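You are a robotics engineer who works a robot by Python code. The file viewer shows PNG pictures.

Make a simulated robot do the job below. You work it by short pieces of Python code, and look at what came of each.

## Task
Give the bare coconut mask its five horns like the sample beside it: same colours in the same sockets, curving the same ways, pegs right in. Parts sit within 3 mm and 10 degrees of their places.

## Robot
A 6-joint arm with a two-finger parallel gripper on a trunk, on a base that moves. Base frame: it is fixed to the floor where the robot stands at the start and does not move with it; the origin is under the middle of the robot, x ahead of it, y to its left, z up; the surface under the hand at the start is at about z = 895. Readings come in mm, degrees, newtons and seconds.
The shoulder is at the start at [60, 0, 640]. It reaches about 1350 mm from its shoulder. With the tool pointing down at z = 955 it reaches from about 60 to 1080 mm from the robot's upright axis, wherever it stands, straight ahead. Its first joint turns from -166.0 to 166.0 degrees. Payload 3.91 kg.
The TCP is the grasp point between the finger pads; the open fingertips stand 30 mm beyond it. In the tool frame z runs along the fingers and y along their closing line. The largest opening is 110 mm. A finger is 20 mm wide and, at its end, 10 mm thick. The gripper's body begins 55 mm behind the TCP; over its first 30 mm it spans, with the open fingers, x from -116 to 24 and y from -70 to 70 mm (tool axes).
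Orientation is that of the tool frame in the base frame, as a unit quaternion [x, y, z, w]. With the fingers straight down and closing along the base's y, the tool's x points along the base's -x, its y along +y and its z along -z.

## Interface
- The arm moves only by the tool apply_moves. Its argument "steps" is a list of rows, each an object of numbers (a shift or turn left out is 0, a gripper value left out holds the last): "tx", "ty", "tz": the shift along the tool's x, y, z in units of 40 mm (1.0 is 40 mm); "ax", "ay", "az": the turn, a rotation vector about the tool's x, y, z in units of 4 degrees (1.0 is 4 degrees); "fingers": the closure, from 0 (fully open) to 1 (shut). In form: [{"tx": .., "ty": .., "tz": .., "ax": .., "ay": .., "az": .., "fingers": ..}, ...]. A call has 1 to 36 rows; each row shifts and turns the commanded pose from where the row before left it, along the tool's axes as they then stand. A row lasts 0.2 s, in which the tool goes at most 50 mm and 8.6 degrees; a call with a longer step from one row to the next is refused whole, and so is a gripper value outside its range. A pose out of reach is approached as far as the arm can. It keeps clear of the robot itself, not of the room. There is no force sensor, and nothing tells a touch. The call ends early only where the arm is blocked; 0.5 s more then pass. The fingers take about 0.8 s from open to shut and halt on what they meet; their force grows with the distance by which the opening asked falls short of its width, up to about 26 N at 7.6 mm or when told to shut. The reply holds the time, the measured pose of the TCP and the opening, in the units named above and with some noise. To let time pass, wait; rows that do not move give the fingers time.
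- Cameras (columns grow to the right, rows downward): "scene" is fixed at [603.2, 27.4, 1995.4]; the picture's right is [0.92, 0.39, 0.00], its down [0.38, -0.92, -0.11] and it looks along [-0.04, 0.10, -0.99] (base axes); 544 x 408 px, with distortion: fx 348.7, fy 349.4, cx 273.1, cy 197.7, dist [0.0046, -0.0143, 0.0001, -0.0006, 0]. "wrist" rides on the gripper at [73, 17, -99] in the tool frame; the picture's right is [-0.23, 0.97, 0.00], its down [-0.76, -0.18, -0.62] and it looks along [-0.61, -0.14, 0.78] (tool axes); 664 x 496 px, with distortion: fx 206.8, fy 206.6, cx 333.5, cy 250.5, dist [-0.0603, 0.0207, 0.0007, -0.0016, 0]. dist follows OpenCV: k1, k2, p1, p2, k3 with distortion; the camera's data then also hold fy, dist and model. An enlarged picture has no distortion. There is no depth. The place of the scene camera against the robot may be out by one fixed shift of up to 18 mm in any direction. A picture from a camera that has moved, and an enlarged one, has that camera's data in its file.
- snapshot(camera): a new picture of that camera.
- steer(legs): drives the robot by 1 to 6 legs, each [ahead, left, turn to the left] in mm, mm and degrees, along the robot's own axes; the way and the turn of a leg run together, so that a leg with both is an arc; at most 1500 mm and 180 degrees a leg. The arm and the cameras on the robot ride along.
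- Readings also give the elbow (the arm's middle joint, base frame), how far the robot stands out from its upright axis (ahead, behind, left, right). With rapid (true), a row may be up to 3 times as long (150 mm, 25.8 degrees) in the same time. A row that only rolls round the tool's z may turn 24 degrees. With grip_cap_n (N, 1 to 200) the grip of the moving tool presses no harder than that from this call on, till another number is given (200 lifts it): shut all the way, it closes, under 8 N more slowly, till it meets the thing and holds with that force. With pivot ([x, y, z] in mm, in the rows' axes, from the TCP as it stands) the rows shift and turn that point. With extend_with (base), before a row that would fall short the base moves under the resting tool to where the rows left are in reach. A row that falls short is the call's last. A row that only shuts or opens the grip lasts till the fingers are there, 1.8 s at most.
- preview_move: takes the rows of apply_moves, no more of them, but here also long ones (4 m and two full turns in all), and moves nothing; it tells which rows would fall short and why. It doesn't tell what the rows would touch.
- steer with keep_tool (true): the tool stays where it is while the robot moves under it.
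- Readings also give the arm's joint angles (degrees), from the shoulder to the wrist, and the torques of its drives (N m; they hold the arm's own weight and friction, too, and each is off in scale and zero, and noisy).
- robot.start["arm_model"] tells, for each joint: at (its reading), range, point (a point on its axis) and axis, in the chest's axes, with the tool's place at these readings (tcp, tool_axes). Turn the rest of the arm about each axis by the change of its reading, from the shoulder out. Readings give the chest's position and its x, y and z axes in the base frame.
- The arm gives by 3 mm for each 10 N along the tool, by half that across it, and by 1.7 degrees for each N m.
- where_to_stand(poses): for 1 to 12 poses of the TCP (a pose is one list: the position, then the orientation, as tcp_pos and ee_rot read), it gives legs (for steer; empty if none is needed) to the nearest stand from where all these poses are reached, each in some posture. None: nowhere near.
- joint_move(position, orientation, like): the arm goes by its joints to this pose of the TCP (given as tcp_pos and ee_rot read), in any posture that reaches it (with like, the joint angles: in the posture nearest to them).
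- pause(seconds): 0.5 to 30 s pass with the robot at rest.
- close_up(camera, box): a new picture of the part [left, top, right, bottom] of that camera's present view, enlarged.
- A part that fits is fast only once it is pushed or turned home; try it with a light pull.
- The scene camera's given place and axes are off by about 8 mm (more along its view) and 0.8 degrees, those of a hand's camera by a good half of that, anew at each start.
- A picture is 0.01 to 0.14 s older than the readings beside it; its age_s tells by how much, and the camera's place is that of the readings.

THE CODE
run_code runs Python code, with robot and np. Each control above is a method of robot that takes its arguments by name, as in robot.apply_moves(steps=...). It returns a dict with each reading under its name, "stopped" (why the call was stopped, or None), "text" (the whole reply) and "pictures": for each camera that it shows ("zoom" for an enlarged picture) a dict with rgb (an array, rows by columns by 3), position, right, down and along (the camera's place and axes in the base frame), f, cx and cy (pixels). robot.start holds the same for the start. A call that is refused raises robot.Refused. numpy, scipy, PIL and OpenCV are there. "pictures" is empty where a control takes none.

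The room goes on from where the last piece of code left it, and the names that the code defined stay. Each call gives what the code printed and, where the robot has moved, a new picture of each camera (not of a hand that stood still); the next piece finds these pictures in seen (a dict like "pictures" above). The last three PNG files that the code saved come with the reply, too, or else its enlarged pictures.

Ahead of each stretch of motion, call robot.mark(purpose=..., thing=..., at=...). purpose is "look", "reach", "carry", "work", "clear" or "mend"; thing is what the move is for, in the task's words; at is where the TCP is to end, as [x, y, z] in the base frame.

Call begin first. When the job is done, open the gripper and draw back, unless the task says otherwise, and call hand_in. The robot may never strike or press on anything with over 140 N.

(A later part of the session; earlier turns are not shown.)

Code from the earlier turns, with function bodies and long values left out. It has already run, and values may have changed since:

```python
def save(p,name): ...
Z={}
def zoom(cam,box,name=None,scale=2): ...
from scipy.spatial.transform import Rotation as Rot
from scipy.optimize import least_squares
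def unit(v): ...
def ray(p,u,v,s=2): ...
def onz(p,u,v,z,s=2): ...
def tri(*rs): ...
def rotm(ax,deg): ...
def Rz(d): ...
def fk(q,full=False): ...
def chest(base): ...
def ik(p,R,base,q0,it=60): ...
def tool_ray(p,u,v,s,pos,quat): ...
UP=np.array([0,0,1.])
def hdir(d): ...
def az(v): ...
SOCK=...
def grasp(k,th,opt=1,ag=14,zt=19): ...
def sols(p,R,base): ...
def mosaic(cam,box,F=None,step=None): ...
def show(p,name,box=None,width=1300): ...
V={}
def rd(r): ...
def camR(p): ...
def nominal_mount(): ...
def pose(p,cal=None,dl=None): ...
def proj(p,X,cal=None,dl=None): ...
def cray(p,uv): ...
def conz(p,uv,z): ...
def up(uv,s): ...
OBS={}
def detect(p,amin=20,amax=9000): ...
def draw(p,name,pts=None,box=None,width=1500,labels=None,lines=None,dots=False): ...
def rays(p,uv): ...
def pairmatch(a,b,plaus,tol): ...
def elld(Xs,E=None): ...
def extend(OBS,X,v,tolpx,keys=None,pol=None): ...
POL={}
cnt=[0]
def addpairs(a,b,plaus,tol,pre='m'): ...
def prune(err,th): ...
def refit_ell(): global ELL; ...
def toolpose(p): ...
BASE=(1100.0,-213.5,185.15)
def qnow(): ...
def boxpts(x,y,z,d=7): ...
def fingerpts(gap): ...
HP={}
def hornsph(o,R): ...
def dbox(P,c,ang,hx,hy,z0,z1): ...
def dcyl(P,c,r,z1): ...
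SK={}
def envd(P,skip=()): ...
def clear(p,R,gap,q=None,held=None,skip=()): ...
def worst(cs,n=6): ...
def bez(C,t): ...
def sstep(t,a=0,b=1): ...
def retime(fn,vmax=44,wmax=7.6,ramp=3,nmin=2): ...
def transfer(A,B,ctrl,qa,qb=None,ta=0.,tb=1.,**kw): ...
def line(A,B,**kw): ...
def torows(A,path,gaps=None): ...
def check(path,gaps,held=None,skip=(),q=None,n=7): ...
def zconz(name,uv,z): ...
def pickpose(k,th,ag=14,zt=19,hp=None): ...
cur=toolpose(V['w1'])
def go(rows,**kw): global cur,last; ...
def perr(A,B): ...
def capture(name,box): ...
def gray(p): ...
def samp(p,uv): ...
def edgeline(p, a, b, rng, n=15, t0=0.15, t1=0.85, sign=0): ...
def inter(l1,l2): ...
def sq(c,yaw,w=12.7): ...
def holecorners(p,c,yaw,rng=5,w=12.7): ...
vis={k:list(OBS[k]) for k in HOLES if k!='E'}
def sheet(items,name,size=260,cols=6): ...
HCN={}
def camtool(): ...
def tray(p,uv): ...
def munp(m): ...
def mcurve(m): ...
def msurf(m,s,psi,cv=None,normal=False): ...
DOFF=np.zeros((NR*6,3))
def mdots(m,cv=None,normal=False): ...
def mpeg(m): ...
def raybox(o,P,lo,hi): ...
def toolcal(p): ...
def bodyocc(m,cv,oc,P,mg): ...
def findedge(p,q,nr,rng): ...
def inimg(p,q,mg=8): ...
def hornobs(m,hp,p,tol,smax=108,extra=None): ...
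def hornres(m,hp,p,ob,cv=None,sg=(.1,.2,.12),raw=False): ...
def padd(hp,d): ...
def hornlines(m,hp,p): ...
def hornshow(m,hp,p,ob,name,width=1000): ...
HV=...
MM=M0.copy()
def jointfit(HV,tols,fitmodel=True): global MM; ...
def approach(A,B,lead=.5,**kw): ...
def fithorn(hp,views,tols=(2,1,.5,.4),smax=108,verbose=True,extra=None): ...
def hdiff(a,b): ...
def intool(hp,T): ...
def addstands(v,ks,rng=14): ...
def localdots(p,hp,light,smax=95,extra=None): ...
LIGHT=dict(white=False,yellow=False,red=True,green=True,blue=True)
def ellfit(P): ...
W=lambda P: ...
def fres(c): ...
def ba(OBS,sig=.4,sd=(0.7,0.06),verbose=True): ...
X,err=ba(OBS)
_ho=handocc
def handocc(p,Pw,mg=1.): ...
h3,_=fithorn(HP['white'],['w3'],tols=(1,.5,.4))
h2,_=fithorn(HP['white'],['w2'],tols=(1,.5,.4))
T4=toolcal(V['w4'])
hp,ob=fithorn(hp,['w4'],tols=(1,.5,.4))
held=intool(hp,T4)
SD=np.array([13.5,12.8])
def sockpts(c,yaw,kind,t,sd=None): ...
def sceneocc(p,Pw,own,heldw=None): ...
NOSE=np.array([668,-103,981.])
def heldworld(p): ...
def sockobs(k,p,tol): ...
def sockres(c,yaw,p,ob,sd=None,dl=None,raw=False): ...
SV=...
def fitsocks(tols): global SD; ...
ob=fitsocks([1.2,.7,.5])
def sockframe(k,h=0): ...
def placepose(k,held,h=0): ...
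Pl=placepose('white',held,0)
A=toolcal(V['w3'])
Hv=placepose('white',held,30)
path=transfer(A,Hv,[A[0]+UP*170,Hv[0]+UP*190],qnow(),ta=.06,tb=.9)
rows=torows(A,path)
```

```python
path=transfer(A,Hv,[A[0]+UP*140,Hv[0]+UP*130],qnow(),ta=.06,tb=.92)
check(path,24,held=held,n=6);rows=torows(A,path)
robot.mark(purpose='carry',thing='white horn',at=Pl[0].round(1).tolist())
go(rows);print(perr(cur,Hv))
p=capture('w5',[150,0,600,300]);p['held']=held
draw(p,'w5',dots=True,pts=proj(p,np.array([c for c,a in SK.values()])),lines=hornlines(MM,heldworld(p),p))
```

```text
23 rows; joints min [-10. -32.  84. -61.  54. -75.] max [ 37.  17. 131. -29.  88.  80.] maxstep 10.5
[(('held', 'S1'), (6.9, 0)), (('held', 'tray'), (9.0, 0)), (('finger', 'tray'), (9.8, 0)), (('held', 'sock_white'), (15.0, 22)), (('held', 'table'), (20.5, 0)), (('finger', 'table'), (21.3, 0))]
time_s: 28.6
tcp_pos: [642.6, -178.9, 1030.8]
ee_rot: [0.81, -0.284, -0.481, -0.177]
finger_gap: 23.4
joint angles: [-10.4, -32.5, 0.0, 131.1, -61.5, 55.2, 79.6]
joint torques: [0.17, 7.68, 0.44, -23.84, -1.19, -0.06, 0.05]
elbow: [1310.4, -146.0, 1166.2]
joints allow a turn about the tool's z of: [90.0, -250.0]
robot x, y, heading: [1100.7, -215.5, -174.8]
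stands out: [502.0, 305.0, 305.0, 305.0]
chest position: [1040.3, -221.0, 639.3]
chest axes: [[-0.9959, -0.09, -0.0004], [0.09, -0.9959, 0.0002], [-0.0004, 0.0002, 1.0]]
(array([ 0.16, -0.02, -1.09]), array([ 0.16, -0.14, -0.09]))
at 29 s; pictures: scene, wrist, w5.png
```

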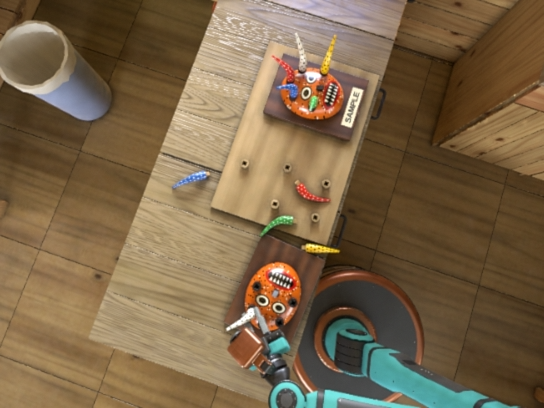

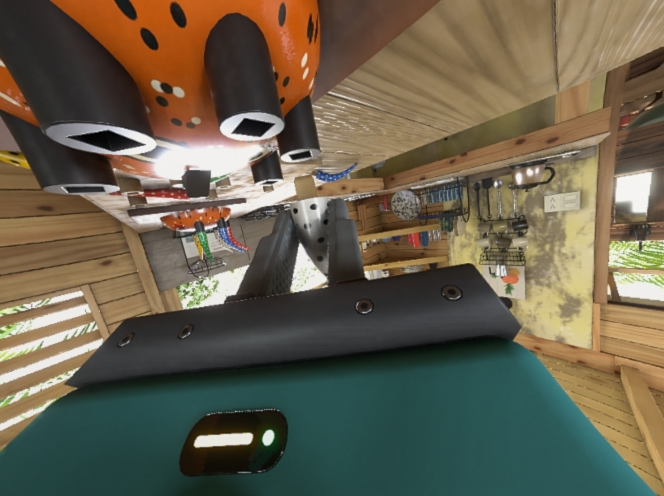

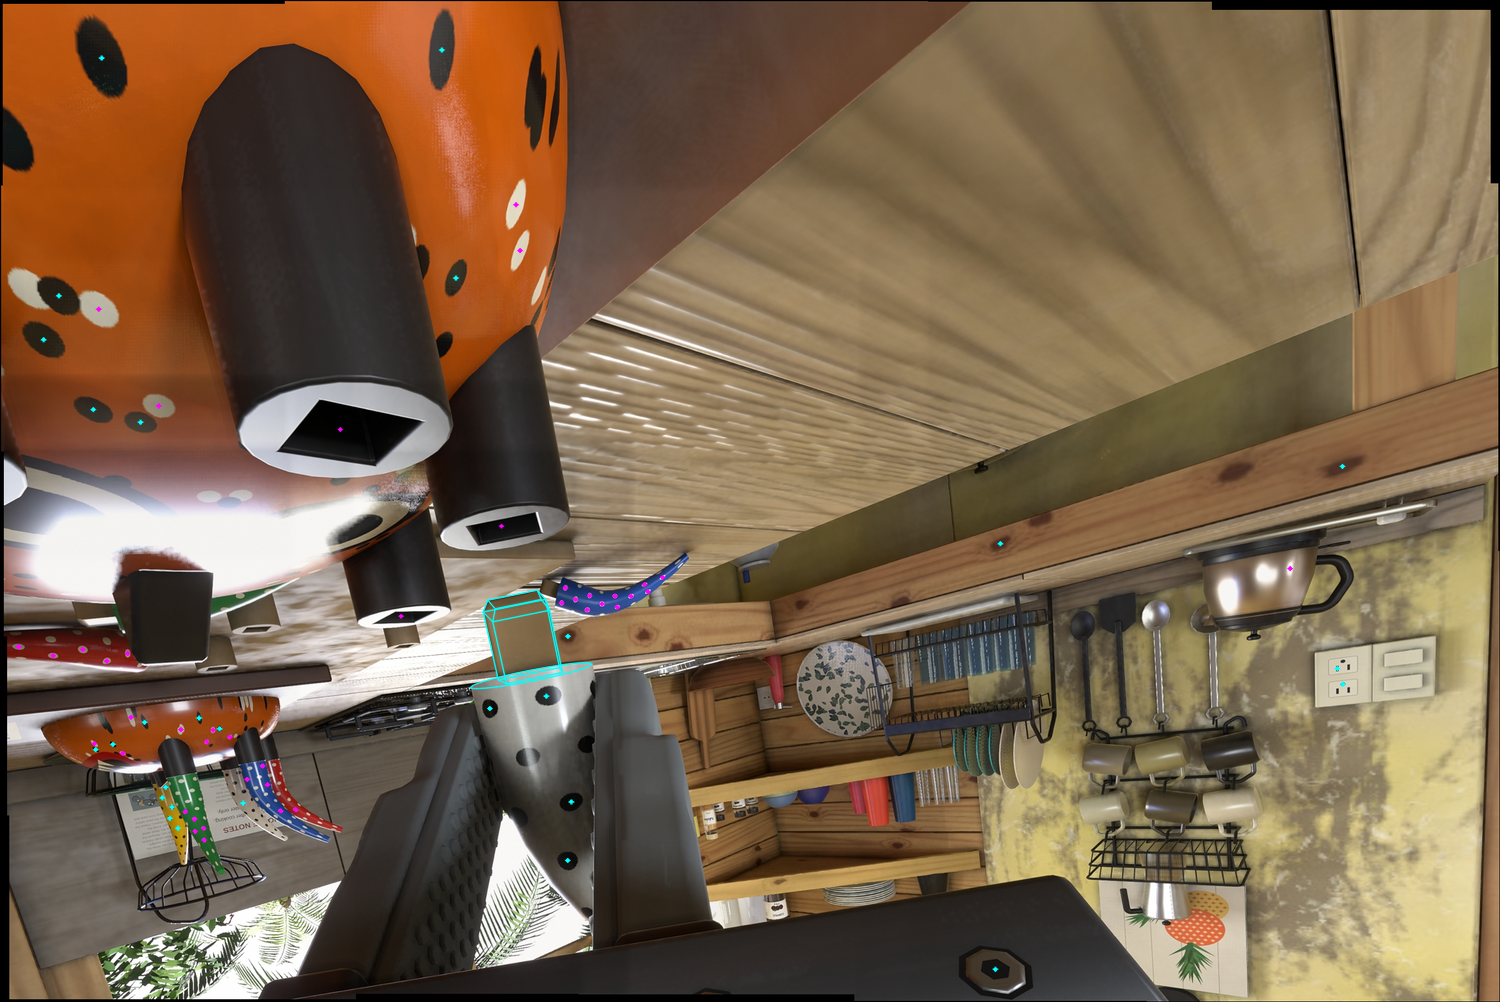

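```python
p=capture('w5',[0,0,400,300]);p['held']=held;p['dl']=np.zeros(6)
def fitview(v,tols=(1.5,.8,.5),ks=None):
    p=V[v];p.setdefault('dl',np.zeros(6))
    for tol in tols:
        ob={k:sockobs(k,p,tol) for k in (ks or SK)};ob={a:b for a,b in ob.items() if b is not None and len(b[0])}
        f=least_squares(lambda d:np.concatenate([sockres(*SK[k],p,o,dl=d) for k,o in ob.items()]+[d/[.8,.8,.8,.06,.06,.06]]),p['dl'],loss='cauchy');p['dl']=f.x
    print(v,'dl',p['dl'],{k:(len(o[0]),round(float(np.median(np.abs(sockres(*SK[k],p,o,raw=True)))),2)) for k,o in ob.items()});return ob
ob=fitview('w5')
print(extend(OBS,X,'w5',15,keys=[k for k in X if k[0]=='m']))
for a in('s0','w0','w1'): print(addpairs(a,'w5',lambda X:(np.abs(elld(X))<4)&(X[:,2]>912),0.35))
X,err=ba(OBS,verbose=False);print([extend(OBS,X,v,3,keys=[k for k in X if k[0]=='m']) for v in('s0','w0','w1')])
X,err=ba(OBS)
for k in X:
    if 'w5' in OBS[k]: print(k,X[k],{v:round(err[k,v],1) for v in OBS[k]})
draw(p,'w5',pts=np.vstack([o[2] for o in ob.values()]))
```

```text
w5 dl [ 1.01 -0.12 -0.63  0.16 -0.13 -0.03] {'yellow': (98, 0.1), 'white': (86, 0.09), 'red': (76, 0.2), 'blue': (60, 0.17), 'green': (33, 0.16)}
0
0
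1
0
[0, 0, 0]
wrist [11.45  0.77  6.56 -0.    0.7   0.37] +- [0.26 0.26 0.52 0.06 0.07 0.08]  in tool [ 65.83  27.08 -94.35] fres 0.5
scene [ 9.98 -6.46  7.32  0.5  -0.19 -0.16] +- [2.6  2.76 1.54 0.15 0.14 0.09]
  s0 68 med 0.17 max 0.94 None
  w0 32 med 0.08 max 0.54 [-0.    0.43 -0.2   0.    0.01  0.02]
  w1 68 med 0.07 max 3.08 [-0.32 -0.72  0.57  0.02  0.02  0.06]
  w2 26 med 0.14 max 0.66 [-0.33 -0.48  0.34  0.02  0.02 -0.04]
  w3 13 med 0.13 max 0.21 [ 0.33  0.51 -1.   -0.03 -0.02 -0.04]
  w5 1 med 0.01 max 0.01 [ 0.31  0.23  0.3   0.01 -0.   -0.01]
m57 [ 690.18 -158.65  955.31] {'w0': 0.0, 'w5': 0.0}
at 29 s; pictures: w5.png
```

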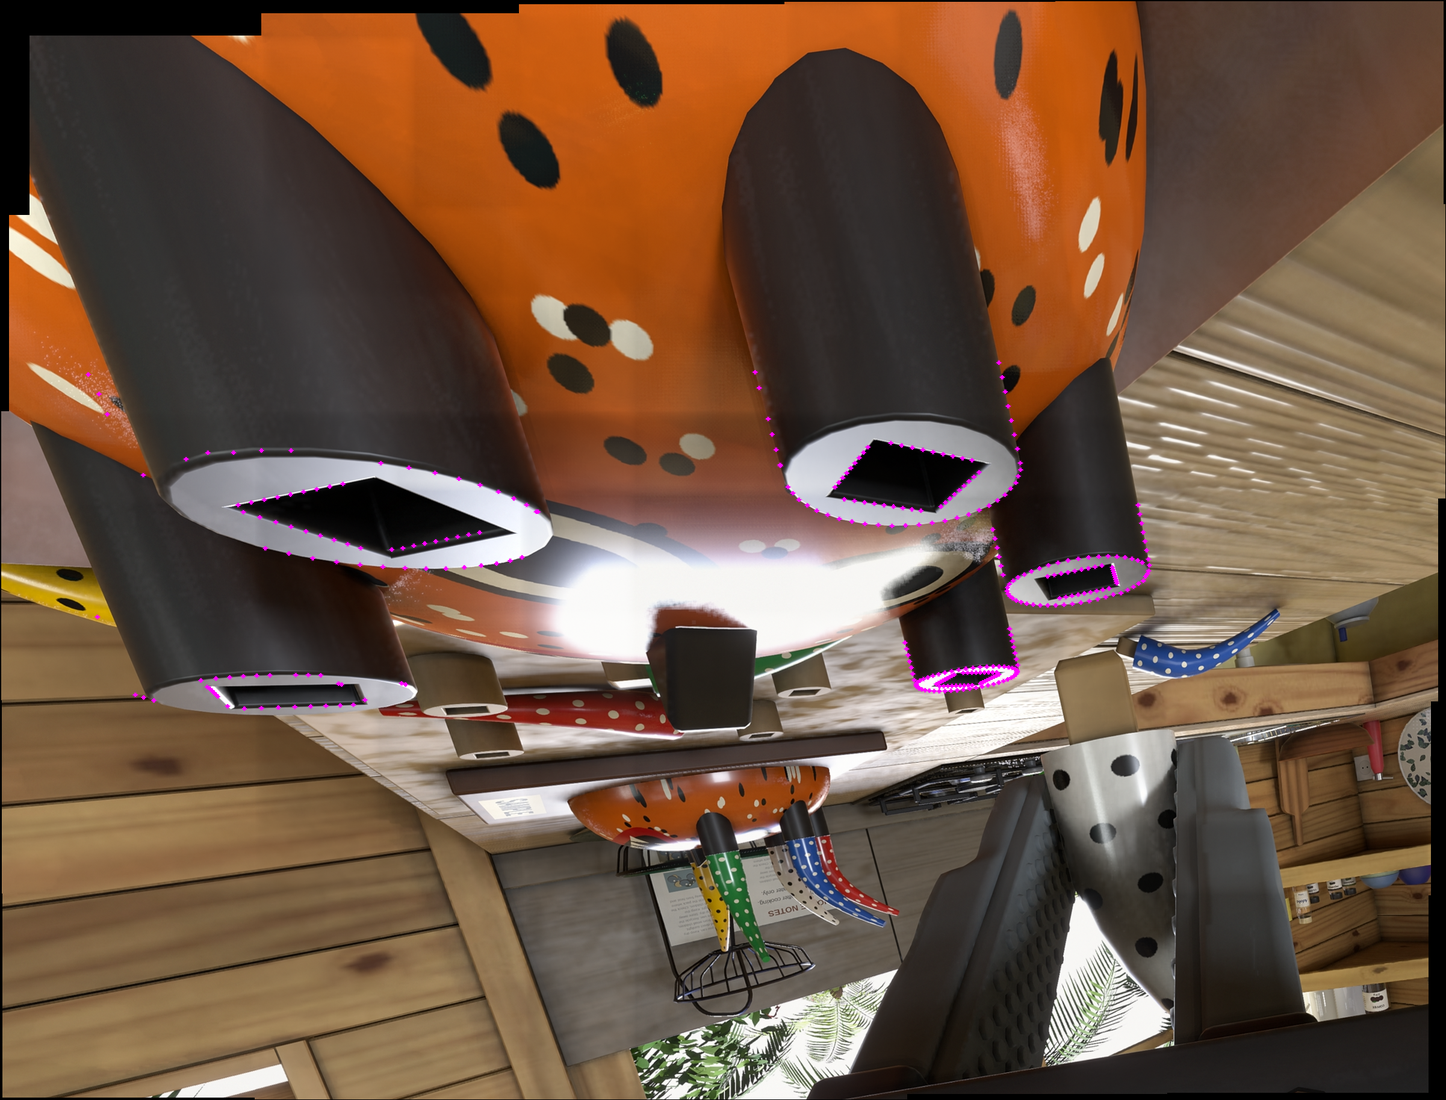

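```python
del OBS['m57'];X,err=ba(OBS,verbose=False)
for k in SV: SV[k].append('w5')
def fitsocks(tols,free):
    global SD
    ks=list(SK)
    for tol in tols:
        ob={(k,v):sockobs(k,V[v],tol) for k in ks for v in SV[k]};ob={a:b for a,b in ob.items() if b is not None and len(b[0])}
        x0=np.r_[np.concatenate([np.r_[SK[k][0],SK[k][1]] for k in ks]),SD,np.concatenate([V[v]['dl'] for v in free]+[np.zeros(0)])]
        def res(x):
            Y=x[:20].reshape(5,4);D=x[22:].reshape(-1,6)
            return np.concatenate([sockres(Y[ks.index(k),:3],Y[ks.index(k),3],V[v],o,x[20:22],D[free.index(v)] if v in free else None) for (k,v),o in ob.items()]+[(D/[.8,.8,.8,.06,.06,.06]).ravel()])
        f=least_squares(res,x0,loss='cauchy');SD=f.x[20:22]
        for i,k in enumerate(ks): SK[k]=(f.x[4*i:4*i+3],f.x[4*i+3])
        for i,v in enumerate(free): V[v]['dl']=f.x[22+6*i:28+6*i]
    for k in ks: print(k,SK[k][0],round(SK[k][1],2),{v:(len(ob[k,v][0]),round(float(np.median(np.abs(sockres(*SK[k],V[v],ob[k,v],raw=True)))),2)) for v in SV[k] if (k,v) in ob})
    print(SD,[V[v]['dl'] for v in free]);return ob
ob=fitsocks([1.5,1,.7,.5],['w5'])
sheet([(V[v],[o[2]],k+' '+v) for (k,v),o in ob.items() if v=='w5'],'socks',size=500,cols=3)
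for a in('s0','w0'):
    for i,j,x,g in pairmatch(a,'w5',lambda X:(np.abs(elld(X))<8)&(X[:,2]>912),0.6): print(a,i,j,x,round(g,2),elld(x[None]))
```

```text
yellow [613.96 -99.28 977.35] 179.1 {'s0': (84, 0.23), 'b3': (82, 0.17), 'w0': (75, 0.1), 'w1': (84, 0.22), 'w5': (98, 0.09)}
white [ 625.99 -164.42  975.88] 224.01 {'s0': (83, 0.11), 'b2': (82, 0.06), 'w0': (54, 0.08), 'w1': (82, 0.17), 'w5': (87, 0.11)}
red [ 668.62 -189.24  975.41] 268.72 {'s0': (83, 0.16), 'b2': (84, 0.11), 'w0': (97, 0.08), 'w5': (89, 0.23)}
blue [ 712.14 -165.93  975.71] 314.16 {'s0': (83, 0.15), 'b2': (84, 0.06), 'w0': (84, 0.12), 'w5': (65, 0.14)}
green [ 726.35 -101.23  975.83] -0.92 {'s0': (84, 0.13), 'b2': (83, 0.09), 'b3': (83, 0.08), 'w5': (35, 0.19)}
[12.79 12.56] [array([ 1.54, -0.26, -0.69,  0.16, -0.02,  0.08])]
s0 27 3 [ 681.8  -164.18  963.06] 0.27 [7.05]
s0 63 40 [ 688.66 -160.36  963.04] 0.4 [6.21]
s0 73 43 [ 683.48 -160.42  963.78] 0.26 [6.14]
w0 34 3 [ 681.79 -164.2   963.18] 0.31 [7.16]
w0 56 40 [ 688.62 -160.4   963.21] 0.41 [6.36]
at 29 s; pictures: socks.png
```

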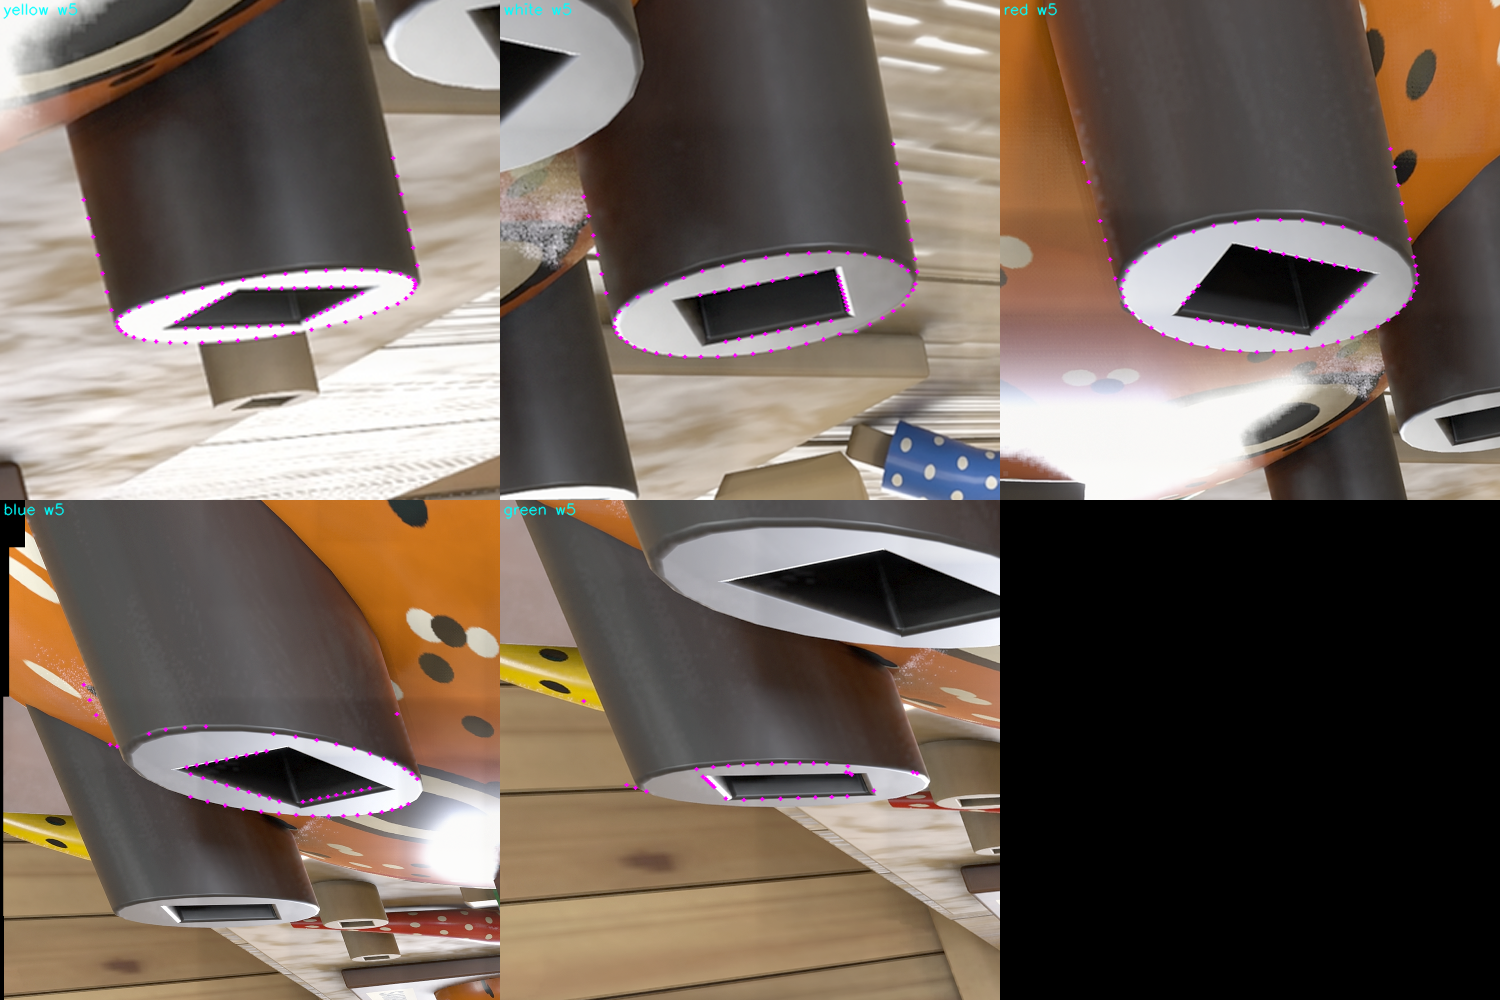

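```python
def inmask(X,t=9): return (np.abs(elld(X))<t)&(X[:,2]>912)
def triples(a,b,c,tol,tolpx):
    n=0
    for i,j,x,g in pairmatch(a,b,inmask,tol):
        D=V[c]['dots'];d=np.linalg.norm(D[:,:2]-proj(V[c],x)[0],axis=1)+1e3*(D[:,3]!=V[a]['dots'][i,3]);l=d.argmin()
        if d[l]<tolpx*V[c]['f']/np.linalg.norm(x-pose(V[c])[0]):
            new={a:V[a]['dots'][i,:2].copy(),b:V[b]['dots'][j,:2].copy(),c:D[l,:2].copy()}
            ex=[k for k,o in OBS.items() if any(v in o and np.allclose(o[v],u) for v,u in new.items())]
            if not ex: k='m%d'%cnt[0];cnt[0]+=1;OBS[k]=new;POL[k]=D[l,3];n+=1
            elif len(ex)==1: OBS[ex[0]].update(new)
    return n
addpairs('s0','w0',lambda X:inmask(X,9),0.3)
X,err=ba(OBS,verbose=False);keep=V['w5']['dl'].copy()
for k in X:
    if k[0]=='m': print(k,X[k],list(OBS[k]),elld(X[k][None]))
draw(V['w5'],'w5',dots=True,pts=proj(V['w5'],np.array([X[k] for k in X if k[0]=='m'])),labels=[k for k in X if k[0]=='m'])
```

```text
m0 [627.63 -41.96 941.41] ['w0', 'w1'] [-0.42]
m1 [649.04 -80.66 965.45] ['w0', 'w1', 's0'] [-1.51]
m2 [635.37 -27.9  931.53] ['w0', 'w1', 's0'] [-0.02]
m3 [614.36 -56.83 940.07] ['w0', 'w1', 's0'] [-0.62]
m4 [646.52 -29.16 941.52] ['w0', 'w1', 's0'] [-0.11]
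m5 [ 643.93 -108.3   967.6 ] ['s0', 'w1'] [0.14]
m6 [654.9  -21.73 935.86] ['s0', 'w1'] [0.09]
m7 [634.64 -95.31 964.97] ['s0', 'w1'] [0.47]
m8 [661.29 -22.83 939.48] ['s0', 'w1'] [0.09]
m9 [ 642.47 -100.28  967.06] ['s0', 'w1'] [-0.1]
m10 [ 653.18 -101.87  968.12] ['s0', 'w1'] [-1.4]
m11 [634.49 -88.3  964.28] ['s0', 'w1'] [0.42]
m12 [642.84 -88.45 966.03] ['s0', 'w1'] [-0.5]
m13 [667.49 -20.41 936.96] ['s0', 'w1'] [0.02]
m14 [658.88 -95.7  967.78] ['s0', 'w1'] [-2.37]
m15 [608.47 -73.69 943.57] ['s0', 'w0', 'w1'] [-0.13]
m16 [ 627.37 -174.52  909.84] ['s0', 'w0'] [-0.01]
m17 [598.84 -88.72 936.09] ['s0', 'w0', 'w1'] [0.35]
m18 [619.97 -64.93 951.22] ['s0', 'w1'] [0.51]
m58 [ 681.91 -164.11  963.24] ['s0', 'w0'] [7.18]
m59 [ 672.12 -144.93  967.3 ] ['s0', 'w0'] [2.85]
m60 [ 688.84 -160.29  963.24] ['s0', 'w0'] [6.37]
m61 [ 669.23 -160.61  964.77] ['s0', 'w0'] [6.41]
m62 [ 651.81 -152.46  965.19] ['s0', 'w0'] [5.23]
m63 [ 683.57 -160.32  964.12] ['s0', 'w0'] [6.41]
m64 [ 693.68 -168.38  960.02] ['s0', 'w0'] [8.48]
at 29 s; pictures: w5.png
```

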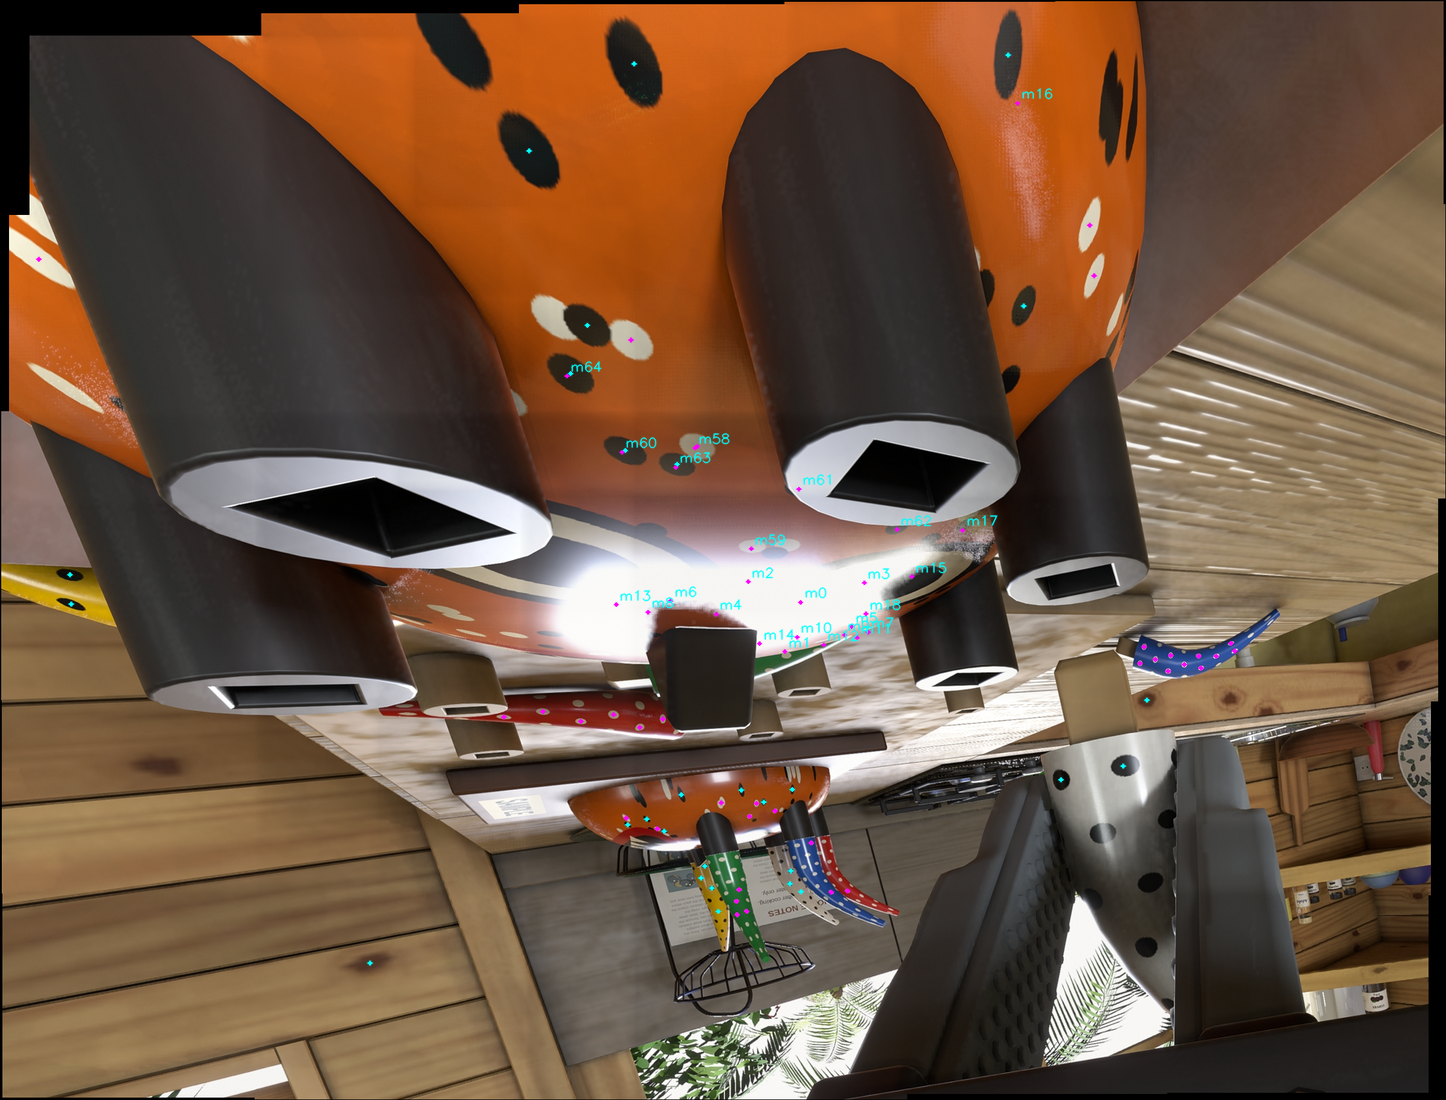

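```python
del OBS['m16'];X.pop('m16');ELL=np.array([669,-102,914,72,92,55,-1.]);refit_ell()
print(extend(OBS,X,'w5',14,keys=['m58','m60','m63','m64']))
print(extend(OBS,X,'w5',6,keys=[k for k in X if k[:2] in('hb','hr') and (k[1]=='b')]))
X,err=ba(OBS,verbose=False)
for a,b in(('s0','w5'),('w0','w5'),('s0','w0'),('s0','w1'),('w0','w1')): print(addpairs(a,b,lambda X:inmask(X,2.5),0.35))
X,err=ba(OBS,verbose=False);print([extend(OBS,X,v,2.5,keys=[k for k in X if k[0]=='m']) for v in('s0','w0','w1')]);refit_ell()
X,err=ba(OBS)
for k in X:
    if 'w5' in OBS[k]: print(k,X[k],{v:round(err[k,v],1) for v in OBS[k]})
ob=fitsocks([1.5,1,.7,.5],[])
sheet([(V[v],[o[2]],k+' '+v) for (k,v),o in ob.items() if v=='w5'],'socks',size=500,cols=3)
```

```text
ell [ 670.18 -114.07  921.13   77.88   98.99   49.54   -0.44] [0.  0.3 0.2 0.1 0.  0.1 0.1 0.8 0.  0.2 1.  1.  0.3 0.1 1.5 0.1 0.1 1.1 0.  0.9 0.  0.1 0.1 0.  0.3]
4
2
2
0
6
3
0
[0, 0, 3]
ell [ 669.21 -114.13  922.55   77.33   98.47   48.4    -1.44] [0.1 0.4 0.4 0.2 0.1 0.  0.  0.8 0.  0.2 0.8 1.  0.4 0.  1.3 0.1 0.2 0.4 0.  1.  0.1 0.3 0.4 0.2 0.2 0.3 0.5 0.1 0.4 0.2 0.1 0.1 0.3 0.1 0.2 0.6]
wrist [11.6   0.93  6.19  0.02  0.65  0.4 ] +- [0.24 0.23 0.43 0.05 0.06 0.06]  in tool [ 65.9   27.26 -94.74] fres 0.6
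scene [ 9.37 -7.47  7.69  0.45 -0.16 -0.12] +- [2.29 2.18 1.44 0.11 0.12 0.07]
  s0 85 med 0.14 max 0.94 None
  w0 43 med 0.06 max 0.55 [-0.14  0.57 -0.17  0.02  0.    0.03]
  w1 74 med 0.07 max 3.12 [-0.67 -0.67  0.41  0.03  0.07  0.06]
  w2 26 med 0.15 max 0.66 [-0.33 -0.58  0.46  0.02  0.02 -0.04]
  w3 13 med 0.12 max 0.20 [ 0.29  0.43 -0.78 -0.03 -0.02 -0.05]
  w5 8 med 0.05 max 0.10 [ 0.83  0.21  0.09 -0.03 -0.05 -0.02]
hb50 [299.23 107.66 927.49] {'s0': 0.2, 'w1': 0.1, 'w5': 0.1}
hb51 [318.29 123.21 925.37] {'s0': 0.1, 'w1': 0.1, 'w5': 0.1}
m58 [ 681.35 -164.15  963.5 ] {'s0': 0.1, 'w0': 0.3, 'w5': 0.1}
m60 [ 688.17 -160.39  963.48] {'s0': 0.2, 'w0': 0.1, 'w5': 0.0}
m63 [ 683.04 -160.39  964.2 ] {'s0': 0.1, 'w0': 0.1, 'w5': 0.0}
m64 [ 693.01 -168.48  960.24] {'s0': 0.2, 'w0': 0.2, 'w5': 0.0}
m65 [ 687.34 -194.54  948.3 ] {'s0': 0.2, 'w5': 0.0}
m66 [ 694.76 -186.06  951.98] {'s0': 0.1, 'w5': 0.0}
yellow [613.55 -99.27 977.49] 178.99 {'s0': (83, 0.24), 'b3': (83, 0.17), 'w0': (75, 0.09), 'w1': (83, 0.22), 'w5': (97, 0.14)}
white [ 625.44 -164.35  976.27] 223.84 {'s0': (82, 0.13), 'b2': (82, 0.09), 'w0': (53, 0.12), 'w1': (82, 0.26), 'w5': (93, 0.19)}
red [ 668.02 -189.25  975.83] 268.8 {'s0': (83, 0.15), 'b2': (84, 0.1), 'w0': (98, 0.13), 'w5': (79, 0.17)}
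blue [ 711.37 -166.01  976.1 ] 314.03 {'s0': (83, 0.18), 'b2': (84, 0.12), 'w0': (80, 0.07), 'w5': (91, 0.2)}
green [ 725.76 -101.38  975.92] -0.25 {'s0': (84, 0.14), 'b2': (83, 0.08), 'b3': (83, 0.11), 'w5': (35, 0.23)}
[12.77 12.55] []
at 29 s; pictures: socks.png
```

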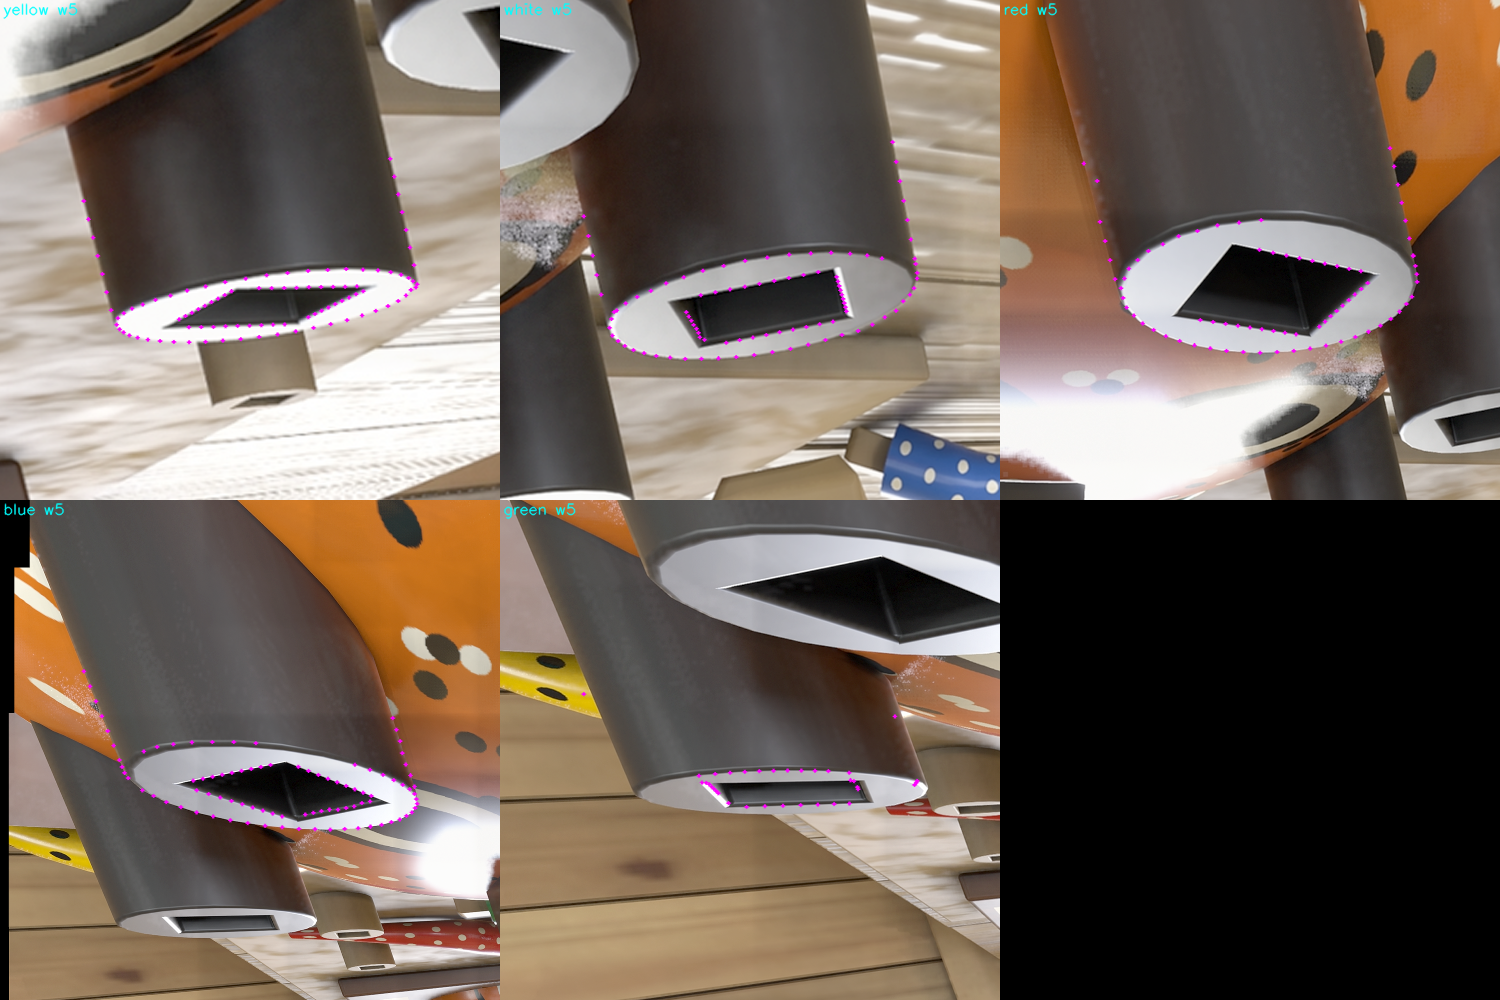

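```python
_so=sockobs
def sockobs(k,p,tol):
    global SD
    keep=SD;SD=p.get('SD',SD)
    try: return _so(k,p,tol)
    finally: SD=keep
def fitsocks(tols,views=None):
    ks=list(SK);vs=sorted({v for k in ks for v in SV[k]})
    for tol in tols:
        ob={(k,v):sockobs(k,V[v],tol) for k in ks for v in SV[k]};ob={a:b for a,b in ob.items() if b is not None and len(b[0])}
        x0=np.r_[np.concatenate([np.r_[SK[k][0],SK[k][1]] for k in ks]),np.concatenate([V[v].get('SD',SD) for v in vs])]
        def res(x):
            Y=x[:20].reshape(5,4);D=x[20:].reshape(-1,2)
            return np.concatenate([sockres(Y[ks.index(k),:3],Y[ks.index(k),3],V[v],o,D[vs.index(v)]) for (k,v),o in ob.items()]+[((D-[12.85,12.9])/[.15,.5]).ravel(),[(Y[ks.index('green'),2]-Y[ks.index('yellow'),2])/.1,(Y[ks.index('blue'),2]-Y[ks.index('white'),2])/.1]])
        f=least_squares(res,x0,loss='cauchy')
        for i,k in enumerate(ks): SK[k]=(f.x[4*i:4*i+3],f.x[4*i+3])
        for i,v in enumerate(vs): V[v]['SD']=f.x[20+2*i:22+2*i]
    for k in ks: print(k,SK[k][0],round(SK[k][1],2),{v:(len(ob[k,v][0]),round(float(np.median(np.abs(sockres(*SK[k],V[v],ob[k,v],V[v]['SD'],raw=True)))),2)) for v in SV[k] if (k,v) in ob})
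    print({v:V[v]['SD'] for v in vs});return ob
SK['green']=(conz(V['s0'],proj(V['s0'],SK['green'][0])[0],977.4),-1.);V['w5']['SD']=np.array([12.8,13.4])
ob=fitsocks([1,.7,.5])
def socklines(k,p):
    c,yaw=SK[k];r,w=p.get('SD',SD);an=np.radians(np.arange(0,361,10.));q=proj(p,sq(c,yaw,w))
    return [np.vstack([q,q[:1]]),proj(p,c+np.c_[r*np.cos(an),r*np.sin(an),0*an])]
def measure(k,v,name='fit'):
    global held
    p=V[v];hp=heldworld(p);hp,ob=fithorn(hp,[v],tols=(1.5,.7),verbose=False);localdots(p,hp,LIGHT[k]);hp,ob=fithorn(hp,[v],tols=(.6,.4,.3))
    new=intool(hp,toolcal(p));print('  held',new[0],'change',hdiff(new,p['held']));p['held']=held=new
    S_=sockframe(k);rel=intool(hp,S_);tip=rel[0]-rel[1][:,2]*15
    print('  in socket frame: base',rel[0],'peg tip',tip,'turn',np.degrees(Rot.from_matrix(rel[1]).as_rotvec()))
    L=hornlines(MM,hp,p)+socklines(k,p);allp=np.vstack(L);draw(p,name,lines=L,pts=np.vstack([ob[v]['d'][1],ob[v]['p'][3],ob[v]['s'][2]]),box=[*(allp.min(0)-[90,60]),*(allp.max(0)+[90,190])],width=1100)
    return rel
rel=measure('white','w5')
draw(V['w5'],'w5',lines=sum([socklines(k,V['w5']) for k in SK],[]),box=[100,600,2100,1300],width=1700)
```

```text
yellow [613.53 -99.25 977.49] 178.99 {'s0': (83, 0.16), 'b3': (82, 0.1), 'w0': (75, 0.08), 'w1': (76, 0.05), 'w5': (91, 0.09)}
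white [ 625.4 -164.4  976.3] 223.92 {'s0': (82, 0.12), 'b2': (82, 0.07), 'w0': (54, 0.08), 'w1': (82, 0.06), 'w5': (80, 0.07)}
red [ 668.05 -189.22  975.83] 268.85 {'s0': (83, 0.11), 'b2': (83, 0.08), 'w0': (98, 0.13), 'w5': (89, 0.21)}
blue [ 711.36 -165.98  976.29] 314.01 {'s0': (83, 0.13), 'b2': (84, 0.12), 'w0': (81, 0.15), 'w5': (95, 0.17)}
green [ 725.46 -101.17  977.31] -0.83 {'s0': (84, 0.13), 'b2': (84, 0.12), 'b3': (84, 0.12), 'w5': (88, 0.16)}
{'b2': array([12.77, 12.45]), 'b3': array([12.85, 12.3 ]), 's0': array([12.73, 12.25]), 'w0': array([12.72, 12.66]), 'w1': array([12.88, 12.86]), 'w5': array([12.52, 13.29])}
  w5 [(10, 0.02), (28, 0.04), (34, 0.01)]
  sd [0.04 0.24 0.06 0.43 0.14 0.36]
  held [13.12  0.28 29.18] change (array([ 0.04,  0.06, -0.27]), array([ 0.03, -0.03,  0.1 ]))
  in socket frame: base [-1.39  1.23 28.47] peg tip [-1.43  1.24 13.47] turn [ 0.01  0.15 -0.08]
at 29 s; pictures: fit.png, w5.png
```

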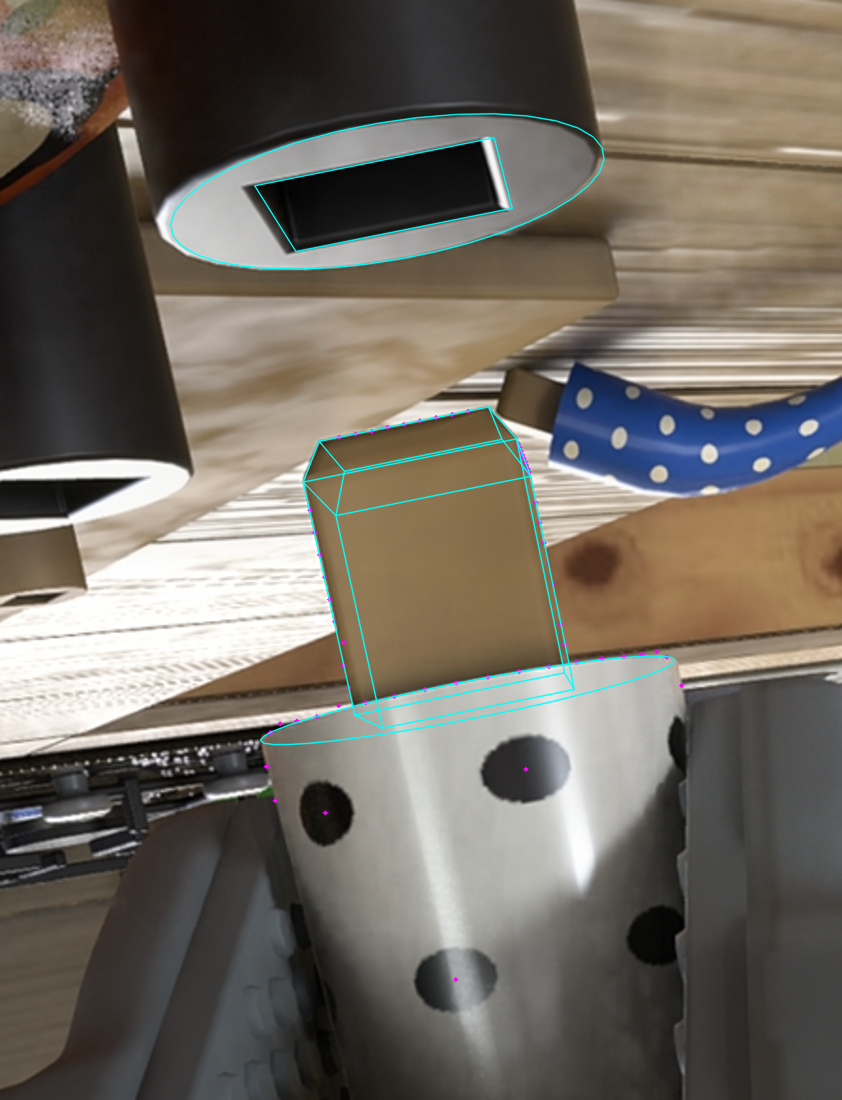

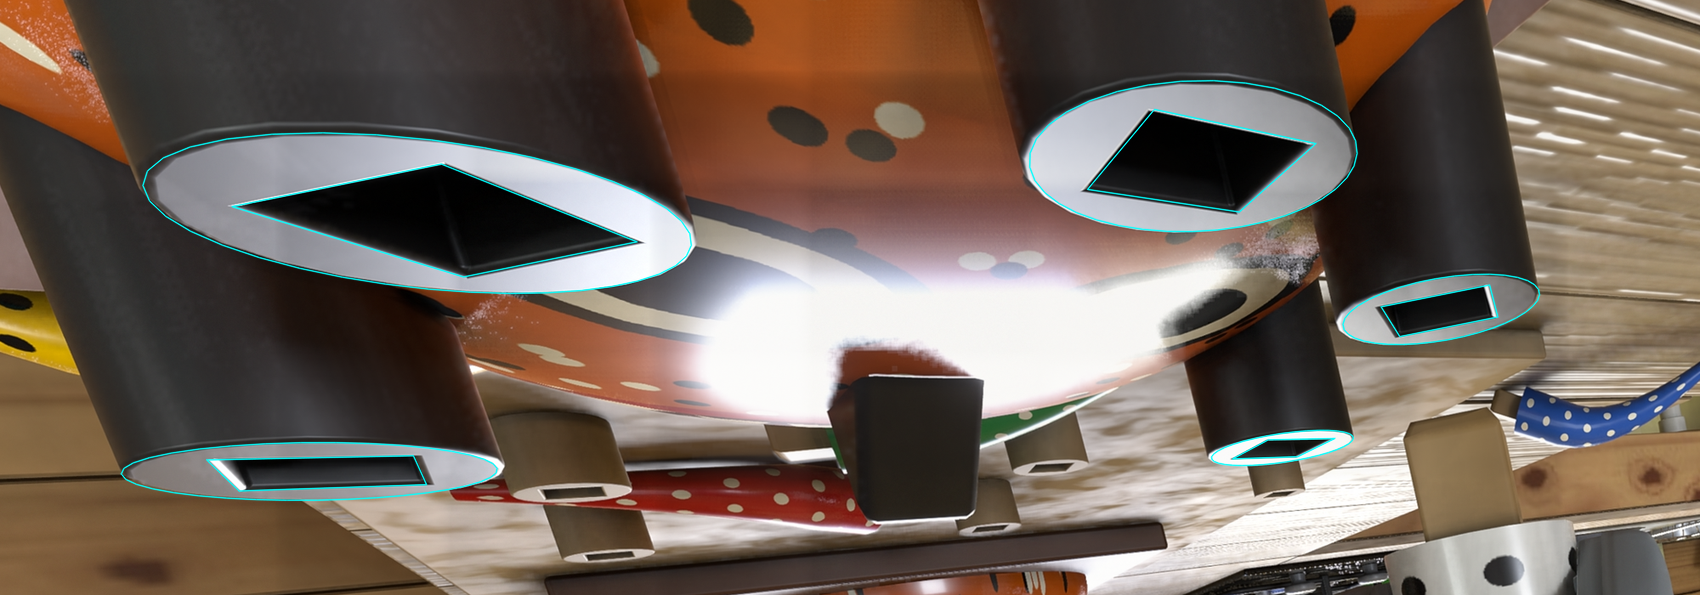

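```python
def localsock(k,p,tols=(1,.6,.4)):
    # refine this view's pose sideways and up, on the target socket alone
    keep=p.get('SD');p['SD']=np.array([12.85,13.5]);c,yaw=SK[k];o=pose(p)[0];v=unit(c-o);e1=unit(np.cross(v,UP));e2=np.cross(e1,v);d0=p['dl'].copy()
    for tol in tols:
        ob=sockobs(k,p,tol);base=p['dl'].copy()
        f=least_squares(lambda x:np.r_[sockres(c,yaw,p,ob,x[2:],dl=base+np.r_[e1*x[0]+e2*x[1],0,0,0]),(x[2:]-[12.85,13.4])/[.05,.2]],np.r_[0,0,p['SD']],loss='soft_l1')
        p['dl']=base+np.r_[e1*f.x[0]+e2*f.x[1],0,0,0];p['SD']=f.x[2:]
    print('  local socket shift',(p['dl']-d0)[:3],p['SD'])
localsock('white',V['w5']);rel=measure('white','w5')
A=toolcal(V['w5']);B=placepose('white',held,16.5)
path=retime(lambda t:(bez([A[0],np.r_[B[0][:2],(A[0][2]+B[0][2])/2],B[0]],t),A[1]@Rot.from_rotvec(Rot.from_matrix(A[1].T@B[1]).as_rotvec()*sstep(t,0,.7)).as_matrix()),vmax=6,ramp=2)
check(path,24,held=held,n=3)
robot.mark(purpose='carry',thing='white horn',at=placepose('white',held,0)[0].round(1).tolist())
go(torows(A,path));print(perr(cur,B))
def hoverview(name,k,expect=None,box=[0,0,400,300]):
    p=capture(name,box);p['held']=held;p['dl']=np.zeros(6);p['horns']={a:b for a,b in HP.items() if a in PLACED};p['SD']=np.array([12.8,13.3])
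    if expect is not None: p['dl'][:3]=(expect[0]-toolpose(p)[0])*.6
    fitdots(name);return p
PLACED=[]
def maskvis(p,keys):
    P=np.array([X[k] for k in keys]);Y=(P-ELL[:3])@Rz(ELL[6]);N=(Y/ELL[3:6]**2)@Rz(ELL[6]).T;N/=np.linalg.norm(N,axis=1)[:,None];v=pose(p)[0]-P;v/=np.linalg.norm(v,axis=1)[:,None]
    return [k for k,c in zip(keys,(N*v).sum(1)) if c>.15]
def fitdots(v,tols=(2.2,1,.5)):
    p=V[v];D=p['dots'];keys=maskvis(p,[k for k in X if k[0]=='m'])+[k for k in X if k[0]=='h' and any(k[1]==n[0] and n not in PLACED for n in HP)]
    P=np.array([X[k] for k in keys]);pol=np.array([POL[k] for k in keys])
    for tol in tols:
        o,R=pose(p);q=proj(p,P);z=((P-o)@R)[:,2];d=np.linalg.norm(q[:,None]-D[None,:,:2],axis=2)+1e4*(pol[:,None]!=D[None,:,3]);j=d.argmin(1)
        ok=(d.min(1)<tol*p['f']/np.maximum(z,1))&(z>20)
        if ok.any(): ok[ok]=~sceneocc(p,P[ok]+unit(UP)*.3,None,heldworld(p))
        f=least_squares(lambda x:np.r_[((proj(p,P[ok],dl=x)-D[j[ok],:2])/np.hypot(.4,.08*p['f']/z[ok])[:,None]).ravel(),x/[.8,.8,.8,.06,.06,.06]],p['dl'],loss='soft_l1');p['dl']=f.x
    print(' ',v,'dl',p['dl'],'dots',{k:round(float(e),1) for k,e in zip(np.array(keys)[ok],np.linalg.norm(proj(p,P[ok])-D[j[ok],:2],axis=1))},'sd',np.sqrt(np.diag(np.linalg.inv(f.jac.T@f.jac)))[:3])
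    p['match']={k:D[jj,:2].copy() for k,jj in zip(np.array(keys)[ok],j[ok])}
p=hoverview('w6','white',B);localsock('white',p);rel=measure('white','w6')
```

```text
local socket shift [-0.41 -0.35 -0.01] [12.78 13.32]
  w5 [(10, 0.02), (28, 0.04), (34, 0.01)]
  sd [0.04 0.24 0.06 0.43 0.14 0.36]
  held [13.12  0.28 29.18] change (array([ 0.,  0., -0.]), array([-0.,  0., -0.]))
  in socket frame: base [-0.85  1.2  28.46] peg tip [-0.89  1.2  13.46] turn [ 0.01  0.15 -0.08]
5 rows; joints min [-10. -32. 131. -62.  54.  80.] max [-10. -32. 132. -62.  55.  81.] maxstep 0.5
[(('held', 'sock_white'), (1.5, 4)), (('finger', 'sock_white'), (18.7, 4)), (('held', 'mask'), (19.3, 4))]
time_s: 29.9
tcp_pos: [640.3, -177.3, 1019.1]
ee_rot: [0.81, -0.284, -0.481, -0.177]
finger_gap: 23.4
joint angles: [-10.2, -32.2, 0.0, 132.2, -62.3, 54.3, 81.0]
joint torques: [0.26, 7.11, 0.37, -23.43, -1.3, -0.03, 0.12]
elbow: [1308.3, -147.7, 1167.1]
joints allow a turn about the tool's z of: [90.0, -250.0]
robot x, y, heading: [1100.7, -215.5, -174.8]
stands out: [504.0, 305.0, 305.0, 305.0]
chest position: [1040.3, -221.0, 639.3]
chest axes: [[-0.9959, -0.0899, -0.0004], [0.0899, -0.9959, 0.0002], [-0.0005, 0.0001, 1.0]]
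(array([-0.25, -0.8 ,  1.08]), array([ 0.03, -0.05, -0.13]))
  w6 dl [ 0.04  0.56 -0.11  0.11 -0.16 -0.02] dots {np.str_('m58'): 1.3, np.str_('m60'): 0.7, np.str_('m63'): 1.1, np.str_('m64'): 0.5, np.str_('m65'): 7.9, np.str_('m66'): 6.1, np.str_('m72'): 1.4, np.str_('hr30'): 0.3, np.str_('hr34'): 0.5, np.str_('hb50'): 0.3, np.str_('hb51'): 0.3} sd [0.06 0.15 0.1 ]
  local socket shift [-0.06 -0.1  -0.17] [12.84 13.37]
  w6 [(10, 0.01), (26, 0.04), (33, 0.02)]
  sd [0.05 0.24 0.06 0.42 0.14 0.38]
  held [13.12  0.29 29.16] change (array([-0.  ,  0.02, -0.02]), array([-0.01,  0.  ,  0.04]))
  in socket frame: base [ 0.29  0.08 17.25] peg tip [0.24 0.09 2.25] turn [ 0.05  0.21 -0.16]
at 30 s; pictures: scene, wrist, fit.png
```

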